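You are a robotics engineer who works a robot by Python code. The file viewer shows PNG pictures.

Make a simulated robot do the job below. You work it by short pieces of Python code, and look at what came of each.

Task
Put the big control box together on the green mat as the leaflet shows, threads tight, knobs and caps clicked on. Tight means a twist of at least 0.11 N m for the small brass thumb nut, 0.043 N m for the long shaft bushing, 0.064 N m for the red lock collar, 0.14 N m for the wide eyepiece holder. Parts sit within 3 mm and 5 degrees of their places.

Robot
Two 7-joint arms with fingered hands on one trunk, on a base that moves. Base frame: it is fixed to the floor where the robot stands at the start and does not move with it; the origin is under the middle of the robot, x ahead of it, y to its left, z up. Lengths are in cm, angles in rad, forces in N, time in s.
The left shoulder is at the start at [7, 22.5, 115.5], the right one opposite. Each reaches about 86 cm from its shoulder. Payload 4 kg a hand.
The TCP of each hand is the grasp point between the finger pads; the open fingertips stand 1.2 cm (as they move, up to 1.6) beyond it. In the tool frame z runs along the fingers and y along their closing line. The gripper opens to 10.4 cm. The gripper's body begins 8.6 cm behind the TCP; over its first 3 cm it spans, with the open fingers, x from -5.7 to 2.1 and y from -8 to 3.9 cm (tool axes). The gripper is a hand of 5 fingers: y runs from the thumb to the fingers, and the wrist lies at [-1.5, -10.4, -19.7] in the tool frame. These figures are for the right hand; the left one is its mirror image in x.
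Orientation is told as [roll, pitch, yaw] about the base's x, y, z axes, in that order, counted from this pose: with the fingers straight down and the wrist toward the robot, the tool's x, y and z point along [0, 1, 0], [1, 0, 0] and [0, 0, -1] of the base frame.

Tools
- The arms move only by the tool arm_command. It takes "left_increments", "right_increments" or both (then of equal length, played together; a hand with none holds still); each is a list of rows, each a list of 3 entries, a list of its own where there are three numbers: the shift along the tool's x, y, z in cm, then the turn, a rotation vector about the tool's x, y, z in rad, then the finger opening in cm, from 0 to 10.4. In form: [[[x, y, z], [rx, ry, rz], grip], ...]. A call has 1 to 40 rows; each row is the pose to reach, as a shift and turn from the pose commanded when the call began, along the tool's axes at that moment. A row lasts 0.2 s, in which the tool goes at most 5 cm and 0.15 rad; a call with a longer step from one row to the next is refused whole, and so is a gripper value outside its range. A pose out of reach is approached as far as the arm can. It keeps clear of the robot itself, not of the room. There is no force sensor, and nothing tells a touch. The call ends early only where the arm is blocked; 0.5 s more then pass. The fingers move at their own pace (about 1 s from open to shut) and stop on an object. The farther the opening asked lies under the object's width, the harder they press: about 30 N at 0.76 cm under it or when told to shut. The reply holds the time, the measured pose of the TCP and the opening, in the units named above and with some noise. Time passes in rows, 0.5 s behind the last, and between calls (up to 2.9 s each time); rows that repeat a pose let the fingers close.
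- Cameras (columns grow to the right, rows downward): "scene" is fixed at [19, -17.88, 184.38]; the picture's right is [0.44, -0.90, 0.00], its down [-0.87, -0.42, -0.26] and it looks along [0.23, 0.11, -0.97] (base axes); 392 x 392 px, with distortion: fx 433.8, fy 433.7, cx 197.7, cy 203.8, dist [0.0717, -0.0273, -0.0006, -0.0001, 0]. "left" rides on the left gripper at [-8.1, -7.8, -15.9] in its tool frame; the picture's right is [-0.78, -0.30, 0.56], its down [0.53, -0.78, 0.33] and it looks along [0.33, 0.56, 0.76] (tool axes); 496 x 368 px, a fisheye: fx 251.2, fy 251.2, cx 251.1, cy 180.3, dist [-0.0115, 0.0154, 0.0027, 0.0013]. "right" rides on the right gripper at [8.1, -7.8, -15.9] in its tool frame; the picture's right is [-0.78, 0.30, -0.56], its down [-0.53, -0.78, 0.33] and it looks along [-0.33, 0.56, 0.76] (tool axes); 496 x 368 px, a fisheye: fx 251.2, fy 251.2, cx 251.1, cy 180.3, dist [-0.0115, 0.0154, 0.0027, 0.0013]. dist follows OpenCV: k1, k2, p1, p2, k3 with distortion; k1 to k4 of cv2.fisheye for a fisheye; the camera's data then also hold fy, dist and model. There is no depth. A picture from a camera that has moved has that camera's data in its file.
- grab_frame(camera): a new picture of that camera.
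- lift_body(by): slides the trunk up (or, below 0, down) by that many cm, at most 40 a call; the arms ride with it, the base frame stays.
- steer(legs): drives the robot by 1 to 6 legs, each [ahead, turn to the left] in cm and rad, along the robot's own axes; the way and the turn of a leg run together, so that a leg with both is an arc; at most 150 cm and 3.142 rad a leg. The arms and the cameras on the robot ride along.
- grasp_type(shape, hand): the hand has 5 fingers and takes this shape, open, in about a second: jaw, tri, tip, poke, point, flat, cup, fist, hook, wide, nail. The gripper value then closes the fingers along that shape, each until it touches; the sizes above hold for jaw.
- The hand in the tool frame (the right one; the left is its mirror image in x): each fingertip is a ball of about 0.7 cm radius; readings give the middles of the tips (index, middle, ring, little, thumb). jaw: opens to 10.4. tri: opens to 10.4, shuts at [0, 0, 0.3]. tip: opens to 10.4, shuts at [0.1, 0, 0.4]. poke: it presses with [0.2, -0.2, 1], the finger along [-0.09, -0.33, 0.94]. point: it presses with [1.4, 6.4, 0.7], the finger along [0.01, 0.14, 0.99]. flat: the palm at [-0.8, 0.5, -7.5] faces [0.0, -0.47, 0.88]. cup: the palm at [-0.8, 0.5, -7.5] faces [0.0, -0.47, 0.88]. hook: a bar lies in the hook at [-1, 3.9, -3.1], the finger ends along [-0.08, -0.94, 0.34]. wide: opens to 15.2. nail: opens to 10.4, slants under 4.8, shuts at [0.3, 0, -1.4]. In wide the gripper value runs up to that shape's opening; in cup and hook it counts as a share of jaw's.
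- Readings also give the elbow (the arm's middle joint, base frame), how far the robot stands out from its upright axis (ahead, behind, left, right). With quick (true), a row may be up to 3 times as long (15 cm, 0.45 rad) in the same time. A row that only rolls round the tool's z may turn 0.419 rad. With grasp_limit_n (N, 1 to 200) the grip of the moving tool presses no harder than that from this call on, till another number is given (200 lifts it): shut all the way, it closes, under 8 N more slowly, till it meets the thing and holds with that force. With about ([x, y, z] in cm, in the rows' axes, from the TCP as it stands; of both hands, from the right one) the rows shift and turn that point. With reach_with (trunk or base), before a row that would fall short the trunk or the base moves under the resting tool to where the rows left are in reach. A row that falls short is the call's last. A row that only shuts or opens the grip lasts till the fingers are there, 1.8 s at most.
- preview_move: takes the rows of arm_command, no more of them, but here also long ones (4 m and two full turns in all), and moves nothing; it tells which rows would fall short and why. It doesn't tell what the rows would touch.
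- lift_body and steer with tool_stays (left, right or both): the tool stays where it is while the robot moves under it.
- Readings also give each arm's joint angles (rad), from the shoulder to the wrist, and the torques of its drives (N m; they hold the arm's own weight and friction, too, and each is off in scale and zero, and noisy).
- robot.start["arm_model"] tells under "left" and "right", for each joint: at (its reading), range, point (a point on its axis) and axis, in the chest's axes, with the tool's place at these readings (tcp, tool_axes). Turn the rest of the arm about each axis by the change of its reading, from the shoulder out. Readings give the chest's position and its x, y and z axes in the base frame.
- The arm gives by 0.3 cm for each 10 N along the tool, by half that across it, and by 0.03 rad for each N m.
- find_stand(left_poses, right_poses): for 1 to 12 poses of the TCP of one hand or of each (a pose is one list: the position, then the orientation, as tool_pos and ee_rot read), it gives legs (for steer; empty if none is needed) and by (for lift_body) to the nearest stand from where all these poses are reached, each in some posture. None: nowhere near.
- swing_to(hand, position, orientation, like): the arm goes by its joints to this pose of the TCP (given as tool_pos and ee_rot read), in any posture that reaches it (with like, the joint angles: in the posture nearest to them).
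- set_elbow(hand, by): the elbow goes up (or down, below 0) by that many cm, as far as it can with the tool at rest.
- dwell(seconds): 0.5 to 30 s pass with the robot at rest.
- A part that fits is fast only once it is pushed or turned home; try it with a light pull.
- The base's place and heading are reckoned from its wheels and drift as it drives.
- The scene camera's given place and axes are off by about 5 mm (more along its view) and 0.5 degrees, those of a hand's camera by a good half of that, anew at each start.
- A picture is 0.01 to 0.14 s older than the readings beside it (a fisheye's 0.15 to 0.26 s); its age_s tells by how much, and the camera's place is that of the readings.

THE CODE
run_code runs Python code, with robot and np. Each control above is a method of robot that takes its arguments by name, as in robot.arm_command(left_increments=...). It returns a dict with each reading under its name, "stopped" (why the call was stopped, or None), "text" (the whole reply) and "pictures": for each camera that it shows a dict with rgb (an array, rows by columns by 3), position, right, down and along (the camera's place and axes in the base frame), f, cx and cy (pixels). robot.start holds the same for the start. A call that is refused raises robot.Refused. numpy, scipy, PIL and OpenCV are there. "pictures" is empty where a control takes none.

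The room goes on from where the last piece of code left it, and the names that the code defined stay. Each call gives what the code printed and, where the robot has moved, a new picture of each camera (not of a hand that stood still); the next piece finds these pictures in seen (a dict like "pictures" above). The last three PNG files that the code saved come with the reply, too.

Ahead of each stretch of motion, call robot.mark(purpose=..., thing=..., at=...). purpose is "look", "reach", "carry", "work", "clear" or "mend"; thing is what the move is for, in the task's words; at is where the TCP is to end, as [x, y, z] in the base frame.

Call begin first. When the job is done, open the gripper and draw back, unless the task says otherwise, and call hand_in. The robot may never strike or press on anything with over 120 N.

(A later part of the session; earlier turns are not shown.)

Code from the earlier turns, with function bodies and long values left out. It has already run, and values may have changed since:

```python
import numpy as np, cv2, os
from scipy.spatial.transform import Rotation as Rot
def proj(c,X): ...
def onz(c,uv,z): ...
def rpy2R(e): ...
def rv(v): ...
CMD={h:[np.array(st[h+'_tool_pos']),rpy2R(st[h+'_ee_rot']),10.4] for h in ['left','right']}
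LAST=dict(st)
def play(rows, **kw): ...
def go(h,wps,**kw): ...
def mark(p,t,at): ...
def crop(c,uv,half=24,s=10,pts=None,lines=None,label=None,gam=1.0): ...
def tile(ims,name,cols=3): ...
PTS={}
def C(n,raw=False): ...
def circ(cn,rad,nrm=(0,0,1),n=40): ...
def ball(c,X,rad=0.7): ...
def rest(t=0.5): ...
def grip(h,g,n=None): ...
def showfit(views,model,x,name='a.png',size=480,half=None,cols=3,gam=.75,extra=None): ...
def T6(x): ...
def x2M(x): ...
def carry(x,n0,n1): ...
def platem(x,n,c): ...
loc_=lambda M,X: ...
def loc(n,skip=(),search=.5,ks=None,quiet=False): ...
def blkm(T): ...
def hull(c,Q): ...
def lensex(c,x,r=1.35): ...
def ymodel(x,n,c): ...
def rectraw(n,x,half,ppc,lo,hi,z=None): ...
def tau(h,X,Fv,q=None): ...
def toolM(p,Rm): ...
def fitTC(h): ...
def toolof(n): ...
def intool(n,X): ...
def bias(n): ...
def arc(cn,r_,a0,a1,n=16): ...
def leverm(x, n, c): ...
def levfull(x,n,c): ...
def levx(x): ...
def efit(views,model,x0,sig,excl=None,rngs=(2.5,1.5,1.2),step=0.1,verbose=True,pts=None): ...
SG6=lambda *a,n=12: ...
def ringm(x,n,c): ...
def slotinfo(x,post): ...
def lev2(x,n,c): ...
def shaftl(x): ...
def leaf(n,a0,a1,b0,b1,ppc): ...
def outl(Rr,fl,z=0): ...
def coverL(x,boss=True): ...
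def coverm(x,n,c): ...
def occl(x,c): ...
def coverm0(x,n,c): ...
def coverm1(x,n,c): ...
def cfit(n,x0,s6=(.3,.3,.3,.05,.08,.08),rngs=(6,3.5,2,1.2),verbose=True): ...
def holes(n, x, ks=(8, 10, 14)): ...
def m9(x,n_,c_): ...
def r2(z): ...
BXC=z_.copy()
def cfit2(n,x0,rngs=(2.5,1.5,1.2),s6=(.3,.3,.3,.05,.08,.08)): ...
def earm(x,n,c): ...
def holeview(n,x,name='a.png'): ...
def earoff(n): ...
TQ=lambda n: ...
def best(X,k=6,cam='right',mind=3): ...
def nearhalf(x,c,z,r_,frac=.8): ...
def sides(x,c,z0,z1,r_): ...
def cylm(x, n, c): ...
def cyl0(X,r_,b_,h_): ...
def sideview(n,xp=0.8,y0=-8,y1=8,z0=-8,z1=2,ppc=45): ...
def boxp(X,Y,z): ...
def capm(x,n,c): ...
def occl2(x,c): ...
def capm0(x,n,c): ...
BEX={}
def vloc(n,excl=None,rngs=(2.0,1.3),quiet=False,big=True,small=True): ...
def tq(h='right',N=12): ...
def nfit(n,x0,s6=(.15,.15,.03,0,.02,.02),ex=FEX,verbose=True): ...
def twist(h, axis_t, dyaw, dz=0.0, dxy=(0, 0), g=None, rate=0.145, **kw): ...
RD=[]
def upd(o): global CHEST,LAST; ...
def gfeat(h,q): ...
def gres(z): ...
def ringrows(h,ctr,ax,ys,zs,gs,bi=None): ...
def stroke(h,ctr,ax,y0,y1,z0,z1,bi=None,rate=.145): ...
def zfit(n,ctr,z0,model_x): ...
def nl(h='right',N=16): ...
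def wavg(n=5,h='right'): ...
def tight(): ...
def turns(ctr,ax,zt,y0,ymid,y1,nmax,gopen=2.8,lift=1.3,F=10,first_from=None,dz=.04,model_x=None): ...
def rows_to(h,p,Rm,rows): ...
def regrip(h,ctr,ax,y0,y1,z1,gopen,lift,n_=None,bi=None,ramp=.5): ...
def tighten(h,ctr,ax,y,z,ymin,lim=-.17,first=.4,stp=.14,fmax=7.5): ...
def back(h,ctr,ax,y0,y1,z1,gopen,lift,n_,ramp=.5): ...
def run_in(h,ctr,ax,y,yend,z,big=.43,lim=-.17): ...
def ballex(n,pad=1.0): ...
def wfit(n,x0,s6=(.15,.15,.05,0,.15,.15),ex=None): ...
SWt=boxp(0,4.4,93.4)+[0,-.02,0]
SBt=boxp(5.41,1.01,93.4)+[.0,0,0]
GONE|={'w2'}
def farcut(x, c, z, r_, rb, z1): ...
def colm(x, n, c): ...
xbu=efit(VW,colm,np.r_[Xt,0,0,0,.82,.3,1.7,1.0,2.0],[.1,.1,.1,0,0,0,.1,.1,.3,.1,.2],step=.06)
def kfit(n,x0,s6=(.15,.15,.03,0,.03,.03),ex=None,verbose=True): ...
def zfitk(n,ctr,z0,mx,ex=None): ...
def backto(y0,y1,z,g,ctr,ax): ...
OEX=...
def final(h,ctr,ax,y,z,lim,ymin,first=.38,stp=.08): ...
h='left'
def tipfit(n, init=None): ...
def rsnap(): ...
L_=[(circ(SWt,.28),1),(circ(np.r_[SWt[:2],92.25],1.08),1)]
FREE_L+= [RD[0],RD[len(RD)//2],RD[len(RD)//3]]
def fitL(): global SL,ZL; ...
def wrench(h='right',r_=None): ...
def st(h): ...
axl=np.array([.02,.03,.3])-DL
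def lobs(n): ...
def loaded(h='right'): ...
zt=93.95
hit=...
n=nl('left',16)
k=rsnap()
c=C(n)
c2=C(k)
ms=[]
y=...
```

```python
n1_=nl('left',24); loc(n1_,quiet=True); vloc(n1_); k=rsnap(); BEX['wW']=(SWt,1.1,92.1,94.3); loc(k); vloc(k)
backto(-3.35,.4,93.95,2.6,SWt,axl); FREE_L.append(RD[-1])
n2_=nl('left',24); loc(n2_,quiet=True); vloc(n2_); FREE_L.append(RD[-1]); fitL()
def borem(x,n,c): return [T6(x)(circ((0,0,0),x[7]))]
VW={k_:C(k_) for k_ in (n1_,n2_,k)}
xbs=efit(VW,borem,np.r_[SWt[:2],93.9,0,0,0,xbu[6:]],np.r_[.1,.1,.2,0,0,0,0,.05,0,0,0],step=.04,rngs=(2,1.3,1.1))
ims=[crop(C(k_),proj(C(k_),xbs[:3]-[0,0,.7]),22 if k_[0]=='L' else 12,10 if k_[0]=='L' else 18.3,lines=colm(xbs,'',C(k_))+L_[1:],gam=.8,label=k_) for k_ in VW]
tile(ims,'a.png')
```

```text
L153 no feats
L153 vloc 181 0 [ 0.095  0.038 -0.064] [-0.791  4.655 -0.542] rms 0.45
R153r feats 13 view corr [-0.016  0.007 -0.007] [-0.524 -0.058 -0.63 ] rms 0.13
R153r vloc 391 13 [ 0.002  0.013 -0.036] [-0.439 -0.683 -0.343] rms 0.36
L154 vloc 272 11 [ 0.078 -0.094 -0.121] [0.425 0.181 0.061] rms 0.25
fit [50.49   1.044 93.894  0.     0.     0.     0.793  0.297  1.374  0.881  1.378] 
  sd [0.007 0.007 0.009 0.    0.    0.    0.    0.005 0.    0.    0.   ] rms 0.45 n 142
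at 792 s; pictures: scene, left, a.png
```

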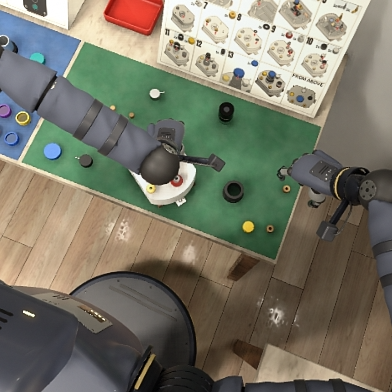

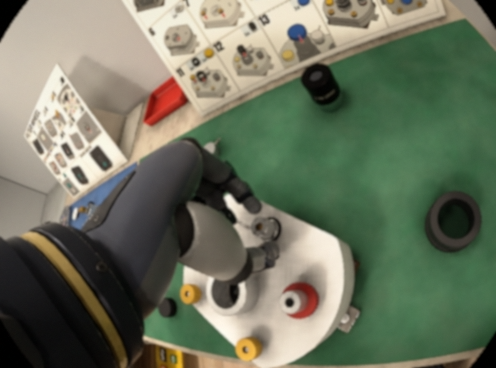

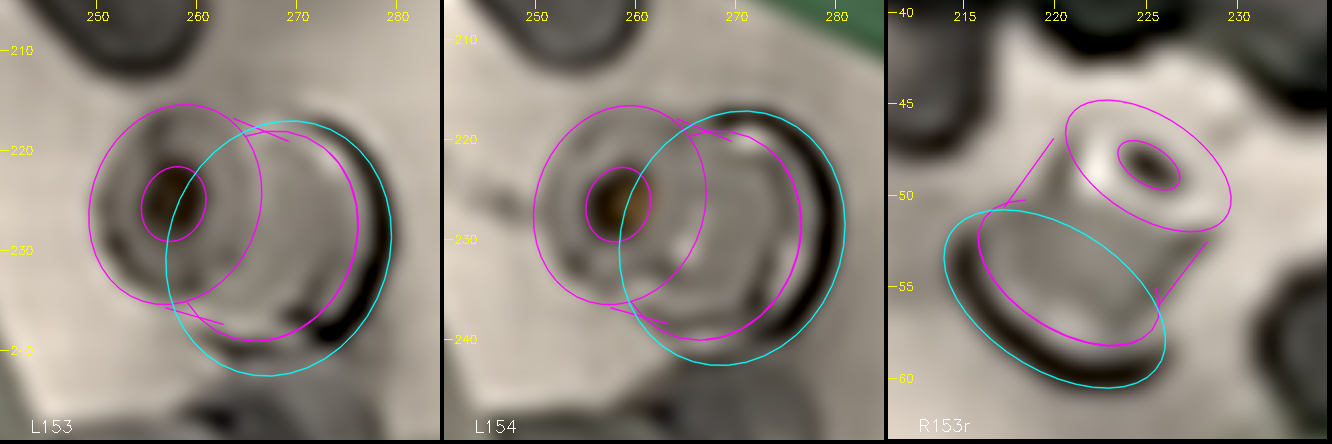

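```python
play({h:[(CMD[h][0],CMD[h][1],0.)]},grasp_limit_n=12); st(h)
y=.4; hit=False; zt=93.93
while y>-3.7:
    stroke(h,SWt,axl,y,y-.6,zt,zt-.02); y-=.6
    if loaded(h) or wrench(h)[5]<-.13: hit=True; break
print(hit,y)
```

```text
t 793.5 yaw 0.40 cmd [50.38  1.31 93.71] err [-0.02 -0.16  0.14] Ftool [ 0.   0.1 -0.1] Mz 0.046 tq7 0.14 gap 1.23 tips [-0.1   1.04  0.35 -0.03 -1.37  0.31]
t 795.0 yaw -0.20 cmd [50.44  1.29 93.67] err [-0.04 -0.17  0.23] Ftool [ 0.4 -0.2 -0.2] Mz 0.002 tq7 0.11 gap 1.14 tips [-0.1   1.04  0.35  0.04 -1.4   0.25]
t 796.5 yaw -0.80 cmd [50.49  1.25 93.67] err [-0.06 -0.19  0.06] Ftool [0.2 0.1 0.1] Mz 0.021 tq7 0.13 gap 1.04 tips [-0.1   1.04  0.35 -0.09 -1.42  0.3 ]
t 797.9 yaw -1.40 cmd [50.5   1.19 93.67] err [ 0.03 -0.17  0.17] Ftool [0.1 0.5 0.8] Mz 0.109 tq7 0.18 gap 1.03 tips [-0.1   1.04  0.35 -0.28 -1.39  0.26]
t 799.3 yaw -2.00 cmd [50.47  1.13 93.67] err [ 0.04 -0.25  0.01] Ftool [ 0.1 -1.  -0.3] Mz 0.026 tq7 0.12 gap 1.11 tips [-0.06  1.13  0.36  0.05 -1.32  0.26]
t 800.8 yaw -2.60 cmd [50.42  1.1  93.67] err [-0.13 -0.13 -0.04] Ftool [-1.1 -0.7  0.8] Mz -0.005 tq7 0.14 gap 1.08 tips [-0.06  1.13  0.36 -0.05 -1.3   0.25]
t 802.3 yaw 3.08 cmd [50.36  1.1  93.67] err [-0.07 -0.17  0.1 ] Ftool [-3.7 -0.4 -0.2] Mz -0.083 tq7 0.18 gap 1.05 tips [-0.06  1.13  0.36 -0.21 -1.32  0.36]
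t 803.8 yaw 2.48 cmd [50.31  1.14 93.67] err [ 0.11 -0.03  0.14] Ftool [ 2.8  0.  -0.4] Mz -0.007 tq7 0.02 gap 1.19 tips [-0.17  1.1   0.43 -0.12 -1.42  0.34]
False -3.8000000000000003
at 804 s; pictures: scene, left
```

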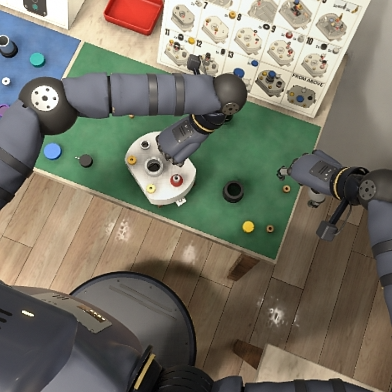

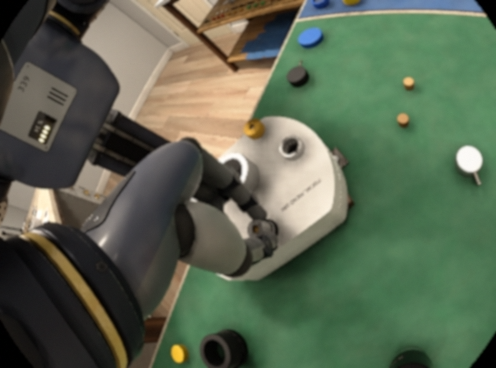

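```python
play({h:[(CMD[h][0],CMD[h][1],2.6)]})
def bush_h(y0):
    n1_=nl('left',24); loc(n1_,quiet=True); vloc(n1_,quiet=True); k=rsnap(); loc(k,quiet=True); vloc(k,quiet=True); FREE_L.append(RD[-1])
    backto(y0,.4,93.9,2.6,SWt,axl); FREE_L.append(RD[-1])
    n2_=nl('left',24); loc(n2_,quiet=True); vloc(n2_,quiet=True); FREE_L.append(RD[-1]); fitL(); k2=rsnap(); loc(k2,quiet=True); vloc(k2,quiet=True)
    VW={k_:C(k_) for k_ in (n1_,n2_,k,k2)}
    x=efit(VW,borem,np.r_[SWt[:2],93.85,0,0,0,xbu[6:]],np.r_[.1,.1,.2,0,0,0,0,.05,0,0,0],step=.04,rngs=(2,1.3,1.1))
    ims=[crop(C(k_),proj(C(k_),x[:3]-[0,0,.7]),22 if k_[0]=='L' else 12,10 if k_[0]=='L' else 18.3,lines=colm(x,'',C(k_))+L_[1:],gam=.8,label=k_) for k_ in VW]
    tile(ims,'a.png',2); return x
xbs2=bush_h(-3.8)
```

```text
fit [50.499  1.048 93.827  0.     0.     0.     0.793  0.297  1.374  0.881  1.378] 
  sd [0.006 0.007 0.009 0.    0.    0.    0.    0.005 0.    0.    0.   ] rms 0.47 n 182
at 813 s; pictures: scene, left, a.png
```

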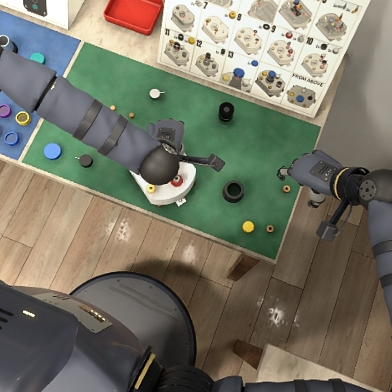

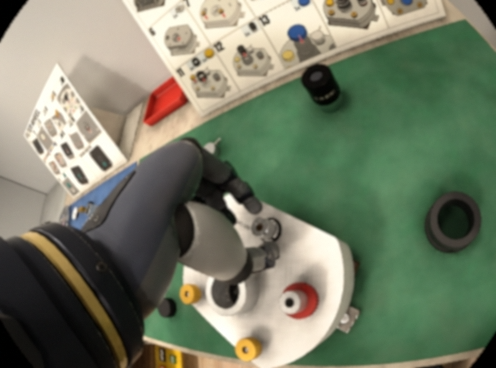

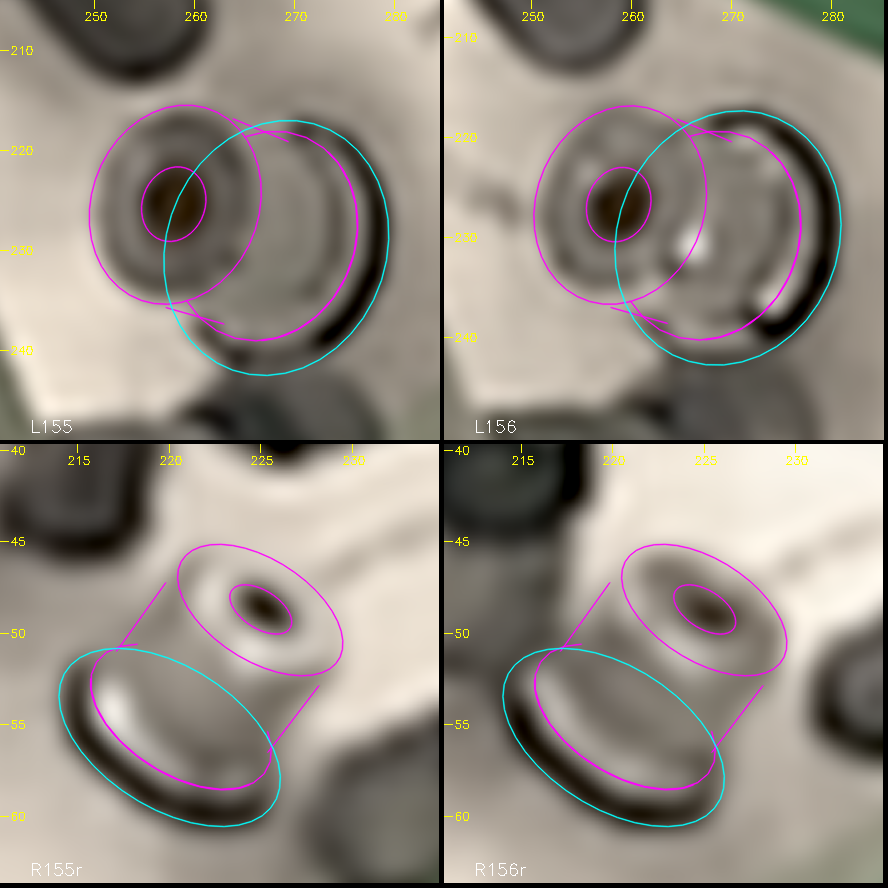

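```python
play({h:[(CMD[h][0],CMD[h][1],0.)]},grasp_limit_n=12); st(h)
y=.4; hit=False; zt=93.88
while y>-3.7:
    stroke(h,SWt,axl,y,y-.84,zt,zt-.02); y-=.84
    if loaded(h) or wrench(h)[5]<-.13: hit=True; break
print(hit,y)
```

```text
t 814.2 yaw 0.40 cmd [50.38  1.31 93.66] err [ 0.01 -0.09  0.16] Ftool [-0.3 -0.3 -0.5] Mz 0.001 tq7 0.11 gap 1.11 tips [-0.17  1.12  0.4  -0.2  -1.38  0.31]
t 815.9 yaw -0.44 cmd [50.46  1.28 93.62] err [-0.    0.04  0.12] Ftool [-3.7 -1.3  0.7] Mz -0.016 tq7 0.22 gap 1.13 tips [-0.15  1.09  0.35  0.06 -1.32  0.29]
t 817.6 yaw -1.28 cmd [50.5   1.2  93.62] err [ 0.89 -0.05  0.09] Ftool [-11.8  -4.   -3.5] Mz -0.111 tq7 0.44 gap 0.85 tips [-0.18  0.58  0.26  0.15 -0.32 -0.06]
True -1.2799999999999998
at 818 s; pictures: scene, left
```

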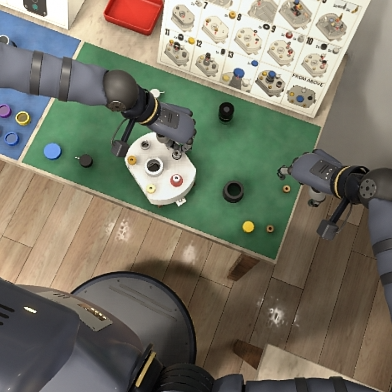

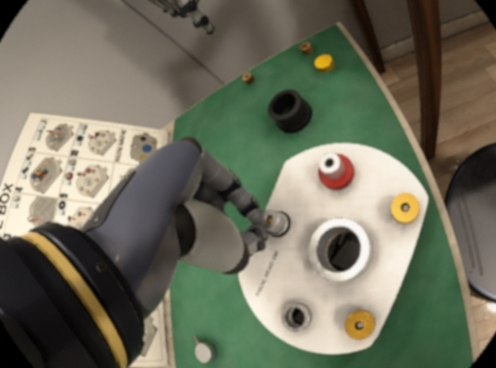

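```python
play({h:[(CMD[h][0],CMD[h][1],2.7)]}); st(h)
back(h,SWt,axl,-1.28,-.6,93.88,2.6,0.,15)
y=-.6; ms=[]
for s_ in [.25]+[.08]*8:
    stroke(h,SWt,axl,y,y-s_,93.88,93.88); y-=s_; w=wrench(h); ms.append(w[5]); t_=np.array(LAST[h+'_fingertips'])
    if (len(ms)>1 and np.mean(ms[-2:])<-.095) or abs(t_[4,0])>.65 or np.linalg.norm(w[:2])>6: break
play({h:[(CMD[h][0],CMD[h][1],2.6)]}); st(h); rest(); st(h)
```

```text
t 818.9 yaw -1.28 cmd [50.5   1.2  93.62] err [-0.06 -0.11  0.13] Ftool [0.2 1.2 1.9] Mz 0.065 tq7 0.14 gap 2.86 tips [ 0.02  2.13  0.31 -0.03 -2.18  0.31]
t 821.6 yaw -0.60 cmd [50.47  1.27 93.64] err [ 0.07 -0.04  0.23] Ftool [-3.6 -0.7 -0.6] Mz -0.048 tq7 0.2 gap 1.0 tips [-0.37  1.08  0.36 -0.01 -1.23  0.18]
t 822.5 yaw -0.85 cmd [50.49  1.25 93.64] err [0.34 0.29 0.04] Ftool [-8.1  2.2  1.2] Mz -0.045 tq7 0.38 gap 0.77 tips [-0.06  0.83  0.39 -0.33 -1.13  0.18]
t 824.0 yaw -0.85 cmd [50.49  1.25 93.64] err [ 0.04 -0.09  0.03] Ftool [0.3 0.  0.2] Mz -0.014 tq7 0.09 gap 2.78 tips [-0.03  1.94  0.42  0.03 -2.08  0.31]
t 824.5 yaw -0.85 cmd [50.49  1.25 93.64] err [ 0.04 -0.07  0.03] Ftool [0.1 0.  0. ] Mz 0.040 tq7 0.14 gap 2.77 tips [-0.03  1.94  0.42  0.03 -2.08  0.31]
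at 824 s; pictures: scene, left
```

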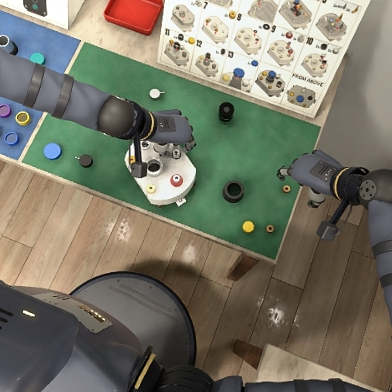

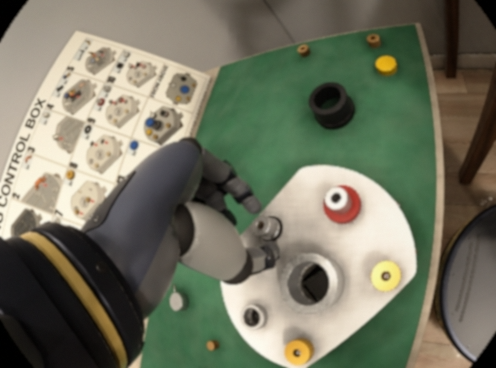

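```python
n=nl('left',24); loc(n,quiet=True); vloc(n)
x_=efit({n:C(n)},borem,np.r_[xbs2[:2],93.81,0,0,0,xbu[6:]],np.r_[.1,.1,.0,0,0,0,0,.05,0,0,0],step=.04,rngs=(2,1.3,1.1)); print(intool(n,x_[:3]))
for k_ in ('L153','L154','L155','L156'):
    xx=efit({k_:C(k_)},borem,np.r_[xbs2[:2],93.894 if k_<'L155' else 93.827,0,0,0,xbu[6:]],np.r_[.1,.1,.0,0,0,0,0,.05,0,0,0],step=.04,rngs=(2,1.3,1.1),verbose=False); print(k_,intool(k_,xx[:3]))
c=C(n); M=toolof(n); tl=[(M@np.r_[t_,1])[:3] for t_ in np.array(LAST['left_fingertips'])[[0,4]]]
tile([crop(c,(260,226),34,11,gam=.8,label=n,lines=[ball(c,t_) for t_ in tl]+[(circ(x_[:3]-[0,0,.4],.78),1),(tl,2)])],'a.png',2)
```

```text
L157 vloc 417 17 [-0.003  0.127 -0.172] [-1.299 -0.763  1.286] rms 0.29
fit [50.509  0.968 93.81   0.     0.     0.     0.793  0.284  1.374  0.881  1.378] 
  sd [0.009 0.008 0.    0.    0.    0.    0.    0.006 0.    0.    0.   ] rms 0.28 n 46
[-0.19   0.037  0.034]
L153 [-0.034  0.082 -0.102]
L154 [0.01  0.004 0.019]
L155 [-0.009  0.082 -0.024]
L156 [ 0.021 -0.033  0.088]
at 825 s; pictures: scene, a.png
```

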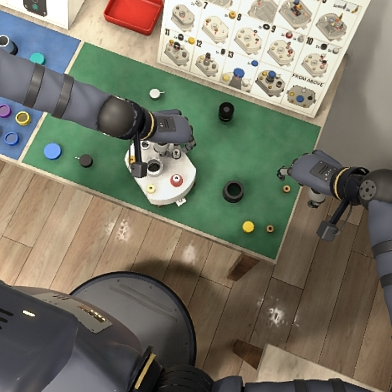

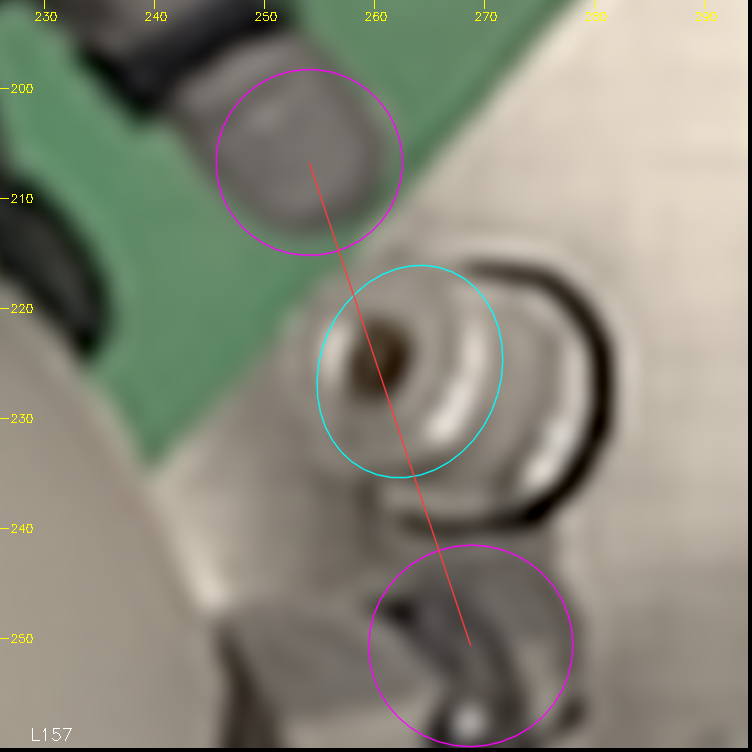

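```python
p0=CMD[h][0]+CMD[h][1]@[-.2,0,0]
play({h:[(p0,CMD[h][1],2.5)]}); play({h:[(p0,CMD[h][1],0.)]},grasp_limit_n=15); st(h)
ms=[]
for s_ in [.2]+[.08]*8:
    twist(h,[0,0,.3],-s_); w=wrench(h); ms.append(w[5]); t_=np.array(LAST[h+'_fingertips'])
    if (len(ms)>1 and np.mean(ms[-2:])<-.09) or abs(t_[4,0])>.65 or np.linalg.norm(w[:2])>6: break
play({h:[(CMD[h][0],CMD[h][1],2.6)]}); st(h); rest(); st(h)
```

```text
t 827.5 yaw -0.85 cmd [50.34  1.11 93.64] err [ 0.07 -0.13  0.03] Ftool [-0.3  0.4 -1.2] Mz -0.061 tq7 0.08 gap 1.45 tips [-0.11  1.36  0.26  0.06 -1.18  0.2 ]
t 828.4 yaw -1.05 cmd [50.34  1.11 93.64] err [ 0.04 -0.14  0.09] Ftool [-0.8  1.  -2.2] Mz 0.031 tq7 0.19 gap 1.45 tips [-0.11  1.36  0.26 -0.21 -1.21  0.23]
t 829.0 yaw -1.13 cmd [50.34  1.11 93.64] err [ 0.02 -0.05  0.09] Ftool [-1.4 -0.5 -2.5] Mz -0.114 tq7 0.08 gap 1.44 tips [-0.11  1.36  0.26 -0.21 -1.21  0.23]
t 829.7 yaw -1.21 cmd [50.34  1.11 93.64] err [-0.01 -0.15  0.09] Ftool [ 0.3  0.5 -1.4] Mz -0.065 tq7 0.06 gap 1.33 tips [-0.21  1.31  0.37 -0.02 -1.13  0.22]
t 830.4 yaw -1.29 cmd [50.34  1.11 93.64] err [ 0.08 -0.1   0.12] Ftool [ 0.1  0.4 -3.4] Mz -0.118 tq7 0.04 gap 1.34 tips [-0.1   1.34  0.3  -0.04 -1.17  0.17]
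t 832.0 yaw -1.29 cmd [50.34  1.11 93.64] err [-0.01 -0.21  0.11] Ftool [-0.3  0.4  0.3] Mz -0.019 tq7 0.1 gap 2.74 tips [-0.02  2.05  0.32  0.02 -2.15  0.31]
t 832.5 yaw -1.29 cmd [50.34  1.11 93.64] err [-0.01 -0.21  0.11] Ftool [0.  0.3 0.1] Mz 0.046 tq7 0.14 gap 2.74 tips [-0.02  2.05  0.32  0.02 -2.15  0.31]
at 833 s; pictures: scene, left
```

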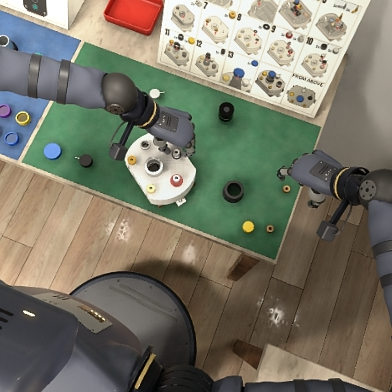

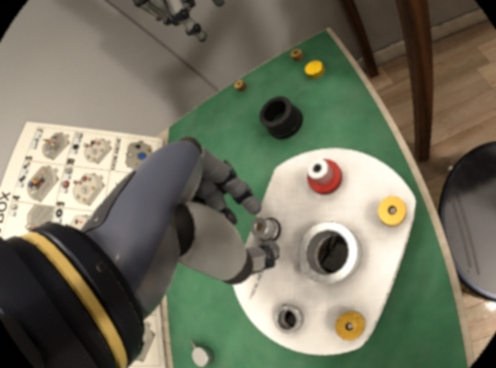

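```python
BEX['wW']=(SWt,1.1,92.1,93.9); BEX['collar']=(SBt,1.4,92.1,94.5)
ims=[]
for nm,X,bs in [('bk',PTS['bk'],best(PTS['bk'],12)),('wk',PTS['wk'],best(PTS['wk'],9)+['L141','L143','L155'])]:
    print(nm,bs)
    for k in bs:
        c=C(k); k_=251/np.linalg.norm(X-c['position']); ims.append(crop(c,proj(c,X-[0,0,.4]),3.0*k_,115/(3.0*k_),label=nm+' '+k,gam=.7))
tile(ims,'a.png',6)
ims=[leaf('R1',.58,1,.42,1,44),leaf('R97',.58,1,.42,1,44)]
tile(ims,'b.png',2)
```

```text
bk ['R62', 'R16b', 'R29', 'R82', 'R93', 'R34', 'R108', 'R23', 'R92', 'R63', 'R52', 'R91']
wk ['R36', 'R16b', 'R28', 'R62', 'R40', 'R23', 'R34', 'R134', 'R63', 'L141', 'L143', 'L155']
at 833 s; pictures: a.png, b.png
```

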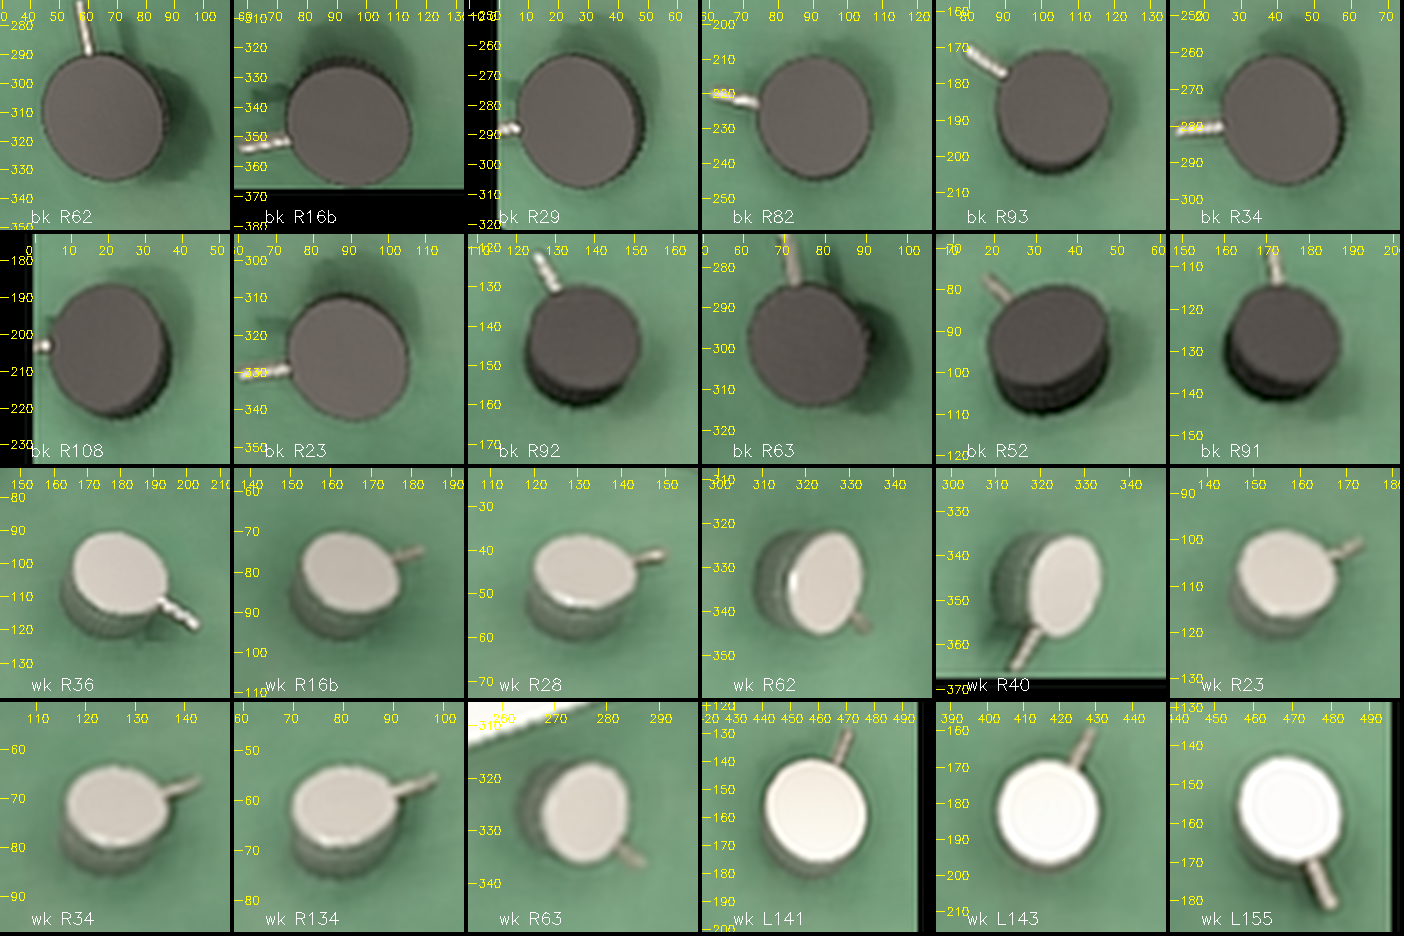

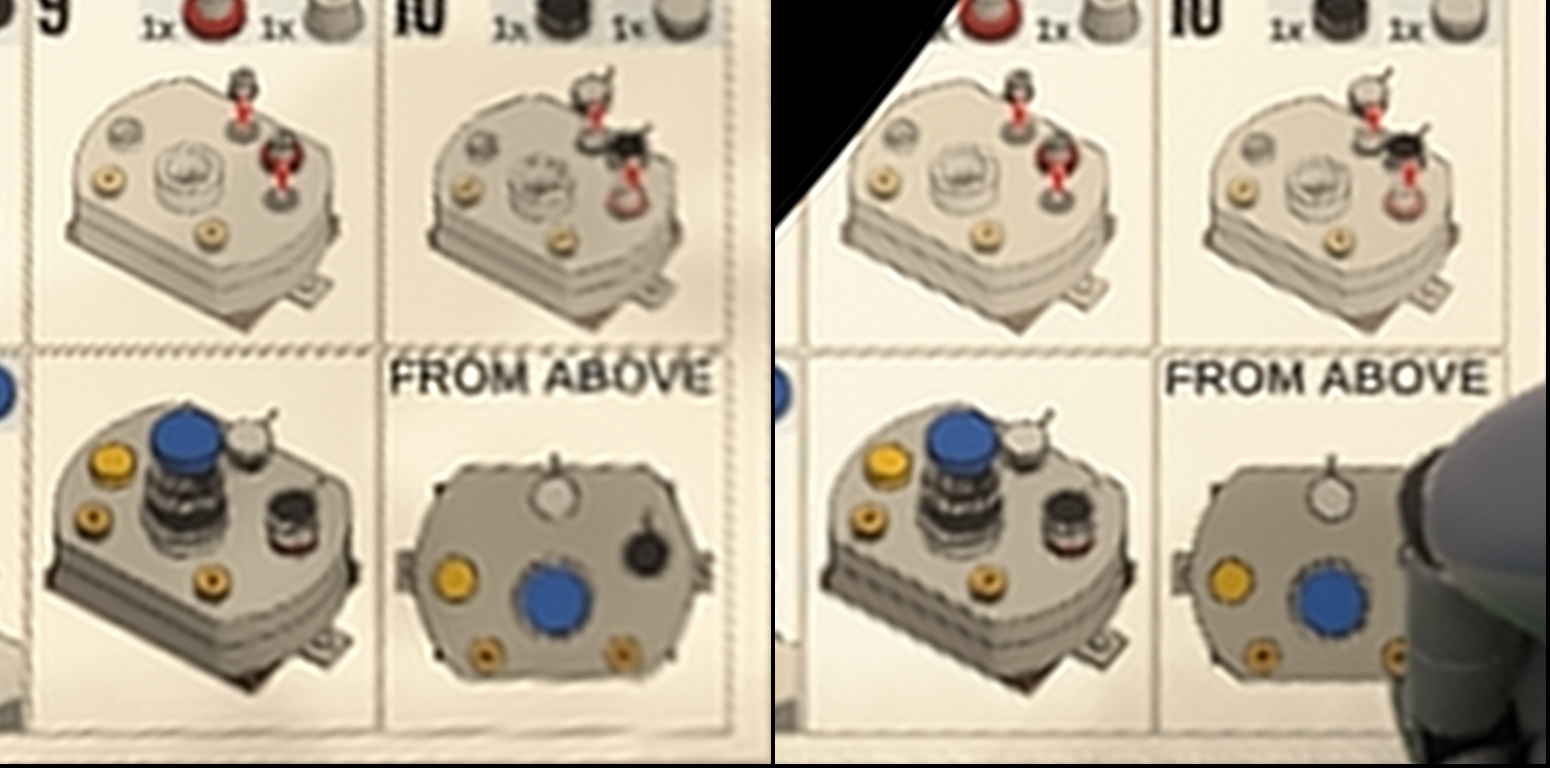

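```python
def knobm(x,n,c):
    # 6 radius, 7 height, 8 pointer depth, 9 pointer radius, 10 pointer end
    T=T6(x); L=[T(arc((0,0,0),x[6],.2,2*np.pi-.2,40)),nearhalf(x,c,-x[7],x[6])]+sides(x,c,-.15,-x[7]+.15,x[6])
    A,B=T([(x[6]+.35,0,-x[8]),(x[10]-.15,0,-x[8])]); s_=np.cross(B-A,A-c['position']); s_*=x[9]/np.linalg.norm(s_)
    e=T([x[10],0,-x[8]])
    return L+[np.array([A+s_,B+s_]),np.array([A-s_,B-s_]),np.array([e-.6*s_,e+.6*s_])]
vv=['R62','R16b','R82','R93','R34','R23','R92','R63','R52','R91']; VW={k:C(k) for k in vv}
c=C('R82'); e=onz(c,np.array([62,220.]),87.0); print(np.arctan2(*(e-PTS['bk'])[[1,0]]),np.linalg.norm((e-PTS['bk'])[:2]))
xbk=efit(VW,knobm,np.r_[PTS['bk'],np.arctan2(*(e-PTS['bk'])[[1,0]]),0,0,1.45,1.0,.25,.13,2.8],[.1,.1,.1,.1,0,0,.1,.1,.2,.05,.2],step=.06)
showfit(VW,knobm,xbk,size=270,cols=5)
vv=['R36','R16b','R28','R62','R40','R23','R34','R134','R63','L141']; VW={k:C(k) for k in vv}
c=C('R36'); e=onz(c,np.array([202.5,119.]),87.25); print(np.arctan2(*(e-PTS['wk'])[[1,0]]),np.linalg.norm((e-PTS['wk'])[:2]))
xwk=efit(VW,knobm,np.r_[PTS['wk'],np.arctan2(*(e-PTS['wk'])[[1,0]]),0,0,1.3,1.25,.25,.13,2.6],[.1,.1,.1,.1,0,0,.1,.1,.2,.05,.2],step=.06)
showfit(VW,knobm,xwk,'b.png',size=270,cols=5)
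```

```text
1.75593569969889 2.6926317623212683
fit [41.224 20.542 87.566  1.715  0.     0.     1.471  1.165  0.26   0.055  2.702] 
  sd [0.002 0.002 0.007 0.002 0.    0.    0.002 0.014 0.019 0.005 0.015] rms 0.74 n 2018
-0.8881507674437237 2.3896775341789906
fit [64.169 13.992 87.465 -0.968  0.     0.     1.286  1.322  0.163  0.001  2.424] 
  sd [0.003 0.002 0.005 0.005 0.    0.    0.002 0.007 0.014 0.005 0.017] rms 0.61 n 2001
at 833 s; pictures: a.png, b.png
```

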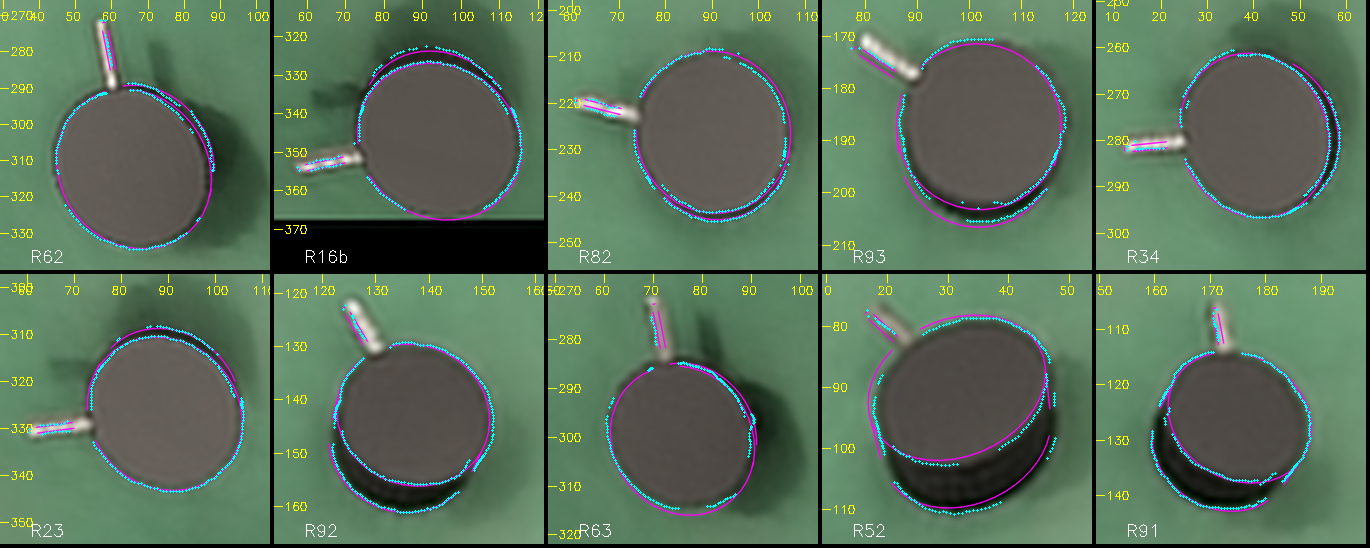

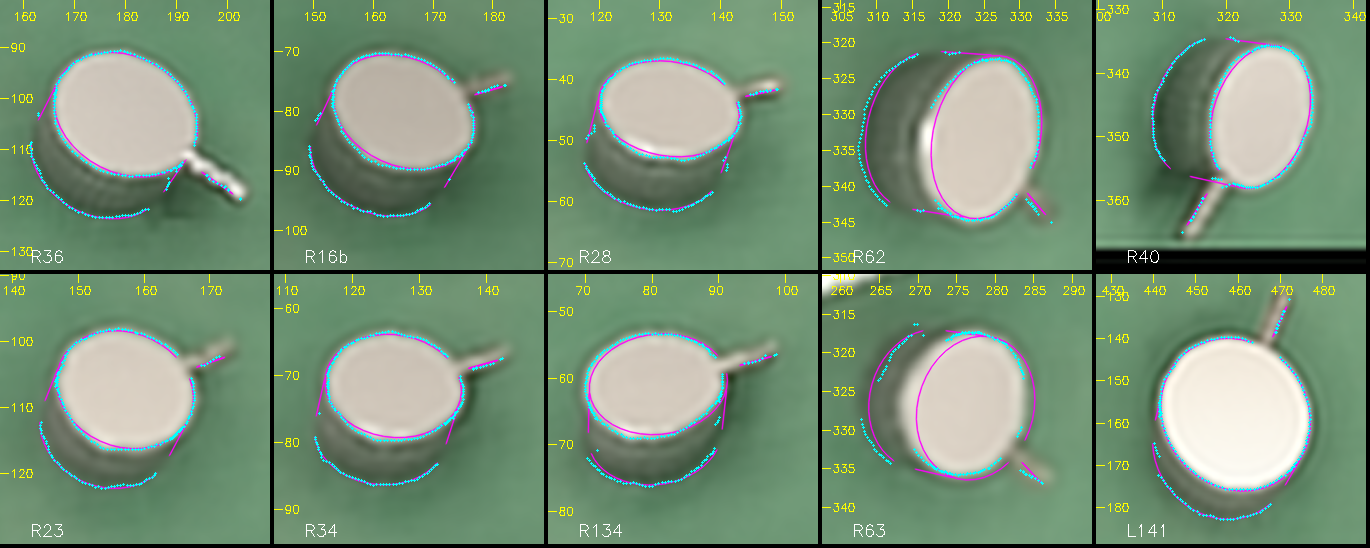

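```python
def knobm(x,n,c):
    T=T6(x); return [T(arc((0,0,0),x[6],.25,2*np.pi-.25,40)),nearhalf(x,c,-x[7],x[6])]+sides(x,c,-.15,-x[7]+.15,x[6])
def ptrline(x): return T6(x)([(x[6],0,-x[8]),(x[10],0,-x[8])])
def ptrang(n,x,rng_=.3,depth=None,r0=.3):
    c=C(n); an=np.arange(-rng_,rng_,.004); rr=np.linspace(x[6]+r0,x[10]-.1,10); d_=x[8] if depth is None else depth
    def smp(off):
        Q=np.stack([rr[None]*np.cos(an[:,None])-off*np.sin(an[:,None]),rr[None]*np.sin(an[:,None])+off*np.cos(an[:,None]),np.full((len(an),len(rr)),-d_)],-1)
        m=proj(c,T6(x)(Q)).astype(np.float32); return cv2.remap(c['rgbf'],m[...,0],m[...,1],cv2.INTER_CUBIC)
    core=(smp(-.05)+smp(0)+smp(.05))/3; sd=(smp(-.27)+smp(.27))/2
    sc=np.linalg.norm((core-sd).mean(1),axis=1); j=sc.argmax(); return x[3]+an[j],sc[j]
for nm,x,vv in [('bk',xbk,['R62','R16b','R82','R93','R34','R23','R92','R63','R52','R91']),('wk',xwk,['R36','R16b','R28','R62','R40','R23','R34','R134','R63','L141','L143','L155'])]:
    for d_ in (.0,.1,.2,.3,.45):
        a_=np.array([ptrang(k,x,depth=d_)[0] for k in vv]); print(nm,d_,a_.mean().round(3),a_.std().round(3),np.round(a_,2))
```

```text
bk 0.0 1.702 0.025 [1.73 1.68 1.74 1.66 1.7  1.69 1.7  1.68 1.72 1.73]
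bk 0.1 1.697 0.024 [1.74 1.69 1.73 1.65 1.7  1.7  1.68 1.69 1.7  1.71]
bk 0.2 1.693 0.031 [1.75 1.7  1.72 1.63 1.7  1.71 1.66 1.7  1.68 1.69]
bk 0.3 1.687 0.039 [1.75 1.72 1.72 1.62 1.69 1.72 1.64 1.7  1.65 1.67]
bk 0.45 1.68 0.055 [1.76 1.73 1.7  1.6  1.69 1.73 1.61 1.71 1.62 1.64]
wk 0.0 -0.955 0.025 [-0.97 -0.94 -0.97 -1.   -0.98 -0.92 -0.98 -0.95 -0.95 -0.92 -0.92 -0.96]
wk 0.1 -0.924 0.015 [-0.93 -0.91 -0.92 -0.96 -0.92 -0.9  -0.94 -0.91 -0.93 -0.92 -0.92 -0.94]
wk 0.2 -0.895 0.022 [-0.88 -0.88 -0.88 -0.93 -0.87 -0.88 -0.9  -0.86 -0.92 -0.92 -0.91 -0.92]
wk 0.3 -0.866 0.036 [-0.84 -0.85 -0.83 -0.9  -0.81 -0.86 -0.87 -0.82 -0.91 -0.91 -0.9  -0.9 ]
wk 0.45 -0.822 0.059 [-0.77 -0.8  -0.76 -0.86 -0.72 -0.82 -0.81 -0.75 -0.89 -0.91 -0.89 -0.87]
at 833 s; pictures: none, as the robot has not moved
```

```python
xwk[3]=-.925; xwk[8]=.1; xbk[3]=1.70; xbk[8]=.1; xbk[7]=1.33
PY=BXC[2]+np.pi/2
p0=CMD[h][0].copy(); X=xwk[:3]
mark('reach','white knob',X)
Rk=rpy2R([0,0,-.1]); pg=X+[-.05,.27,-.2]
go(h,[(p0+[0,0,2.7],None,3.0,1.4),([57,7.5,96.5],[0,0,-.6],3.6,3),(pg+[-.8,-.8,5.5],Rk,3.8,3),(pg+[0,0,2.5],None,3.8,1.6)]); FREE_L.append(RD[-1])
GONE|={'wk'}
n=nl('left',24); loc(n); FREE_L.append(RD[-1])
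x_=efit({n:C(n)},knobm,xwk,np.r_[.3,.3,np.zeros(9)],{n:[[(502-u,v+5) for u,v in OEX[0]]]},step=.06); print(bias(n),intool(n,x_[:3]),ptrang(n,x_))
c=C(n); tile([crop(c,(270,222),40,10,lines=knobm(x_,'',c)+[ptrline(x_)],gam=.8)],'a.png')
```

```text
left t 835.9 pos [63.93 14.11 89.82] rpy [-0.001, -0.002, -0.099] gap 3.7 | err [-0.189 -0.152  0.055] [-1 -2  1] q [ 1.843  0.541 -2.171  1.602  1.124 -0.775  1.255] chest [  0.01   0.06 115.95] 
L158 feats 7 view corr [ 0.038 -0.023 -0.108] [2.622 1.893 0.913] rms 0.28
fit [64.247 13.956 87.465 -0.925  0.     0.     1.286  1.322  0.1    0.001  2.424] 
  sd [0.006 0.006 0.    0.    0.    0.    0.    0.    0.    0.    0.   ] rms 0.46 n 150
[-0.09   0.306 -0.176] [0.015 0.027 2.476] (np.float64(-0.9289999999999998), np.float32(283.86285))
at 836 s; pictures: scene, left, a.png
```

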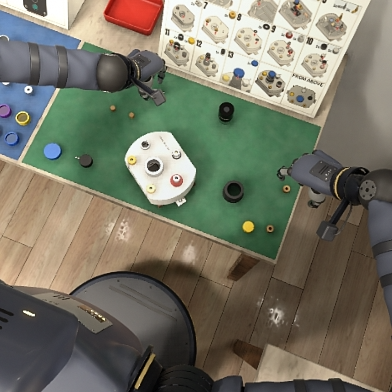

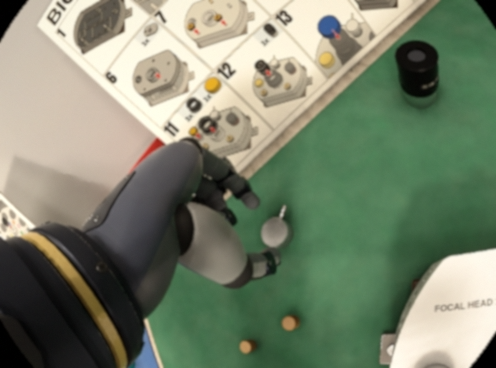

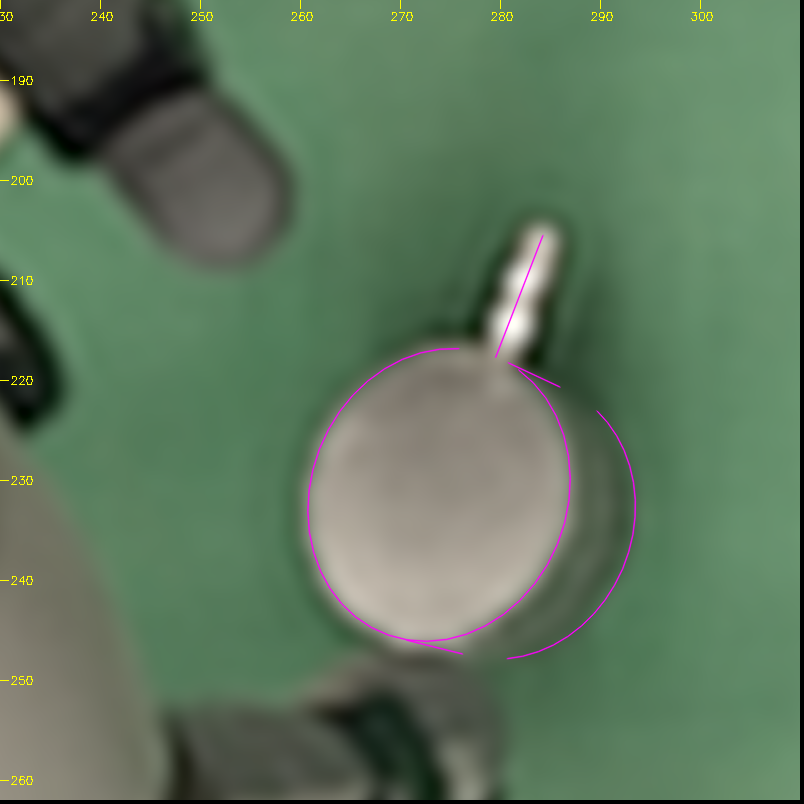

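```python
pg=CMD[h][0]+CMD[h][1]@(intool(n,x_[:3])-[-.04,.04,.12])
go(h,[(pg,None,3.5,.8)]); st(h)
grip(h,0,10)
na=nl('left',24); loc(na)
mark('carry','white knob',SWt+[0,0,.8])
go(h,[(pg+[0,0,1],None,None,.6),(pg+[-1.5,-1.5,6.5],None,None,2)]); FREE_L.append(RD[-1])
nb=nl('left',24); loc(nb); st(h)
KEXL=[[(248,244),(257,240),(264,238),(272,238),(279,242),(281,265),(248,265)]]
def bfit(n,x0,s6=(.15,.15,.03,0,.03,.03),ex=None,ptr=True):
    x=efit({n:C(n)},knobm,x0,np.r_[s6,np.zeros(5)],{n:KEXL if ex is None else ex},step=.05,verbose=False,rngs=(2,1.3,1.1))
    if ptr:
        a_,sc=ptrang(n,x,.25); Rm=x2M(x)[:3,:3]@rv([0,0,a_-x[3]]); x[3]=a_; x[4:6]=Rot.from_matrix(rv([0,0,-a_])@Rm).as_rotvec()[:2]
    print(n,x[:6],'tool',intool(n,x[:3])); return x
xa=bfit(na,x_,s6=(.2,.2,.02,0,.02,.02))
xb=bfit(nb,carry(xa,na,nb),s6=(.15,.15,.02,0,.06,.06)); print(carry(xa,na,nb)[:6])
tile([crop(C(k),(264,220),30,10,lines=knobm(x,'',C(k))+[ptrline(x)],gam=.7) for k,x in ((na,xa),(nb,xb))],'a.png')
```

```text
left t 837.3 pos [64.13 14.24 87.43] rpy [-0.001, -0.002, -0.099] gap 3.58 | err [ 0.019 -0.078  0.022] [-1 -2  1] q [ 1.791  0.534 -2.173  1.581  1.065 -0.756  1.288] chest [ -0.01   0.04 115.95] 
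t 837.3 yaw -0.10 cmd [64.11 14.32 87.41] err [ 0.02 -0.08  0.02] Ftool [-0.4  1.2  0.9] Mz 0.037 tq7 0.15 gap 3.58 tips [ 0.05  2.44  0.38  0.04 -2.52  0.28]
left t 838.4 pos [64.11 14.22 87.47] rpy [-0.001, -0.004, -0.099] gap 2.29 | err [-0.001 -0.098  0.062] [-1 -4  1] q [ 1.791  0.534 -2.173  1.581  1.065 -0.756  1.29 ] chest [ -0.02   0.04 115.95] 
   tips [[-0.04, 1.71, 0.43], [0.8, -0.42, -5.02], [2.5, -0.68, -5.67], [3.58, -0.74, -6.37], [-0.01, -2.02, 0.23]]
L159 feats 5 view corr [ 0.039  0.006 -0.09 ] [1.154 1.486 0.949] rms 0.23
left t 840.6 pos [62.49 12.76 94.09] rpy [0.002, 0.006, -0.1] gap 2.2 | err [-0.121 -0.058  0.182] [3 6 0] q [ 1.908  0.557 -2.108  1.669  1.19  -0.876  1.225] chest [ -0.     0.04 115.95] 
L160 feats 10 view corr [-0.025 -0.062 -0.106] [ 4.12  -0.449  0.011] rms 0.25
t 841.1 yaw -0.10 cmd [62.61 12.82 93.91] err [-0.12 -0.05  0.18] Ftool [ 0.2 -0.1  0.1] Mz 0.015 tq7 0.11 gap 2.2 tips [-0.04  1.71  0.43  0.01 -1.94  0.29]
L159 [64.275 13.909 87.474 -0.911  0.048  0.005] tool [-0.063  0.024  0.149]
L160 [62.732 12.561 93.915 -0.886  0.022  0.056] tool [-0.088  0.019  0.158]
[62.74  12.584 93.923 -0.912  0.042  0.011]
at 841 s; pictures: scene, left, a.png
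```

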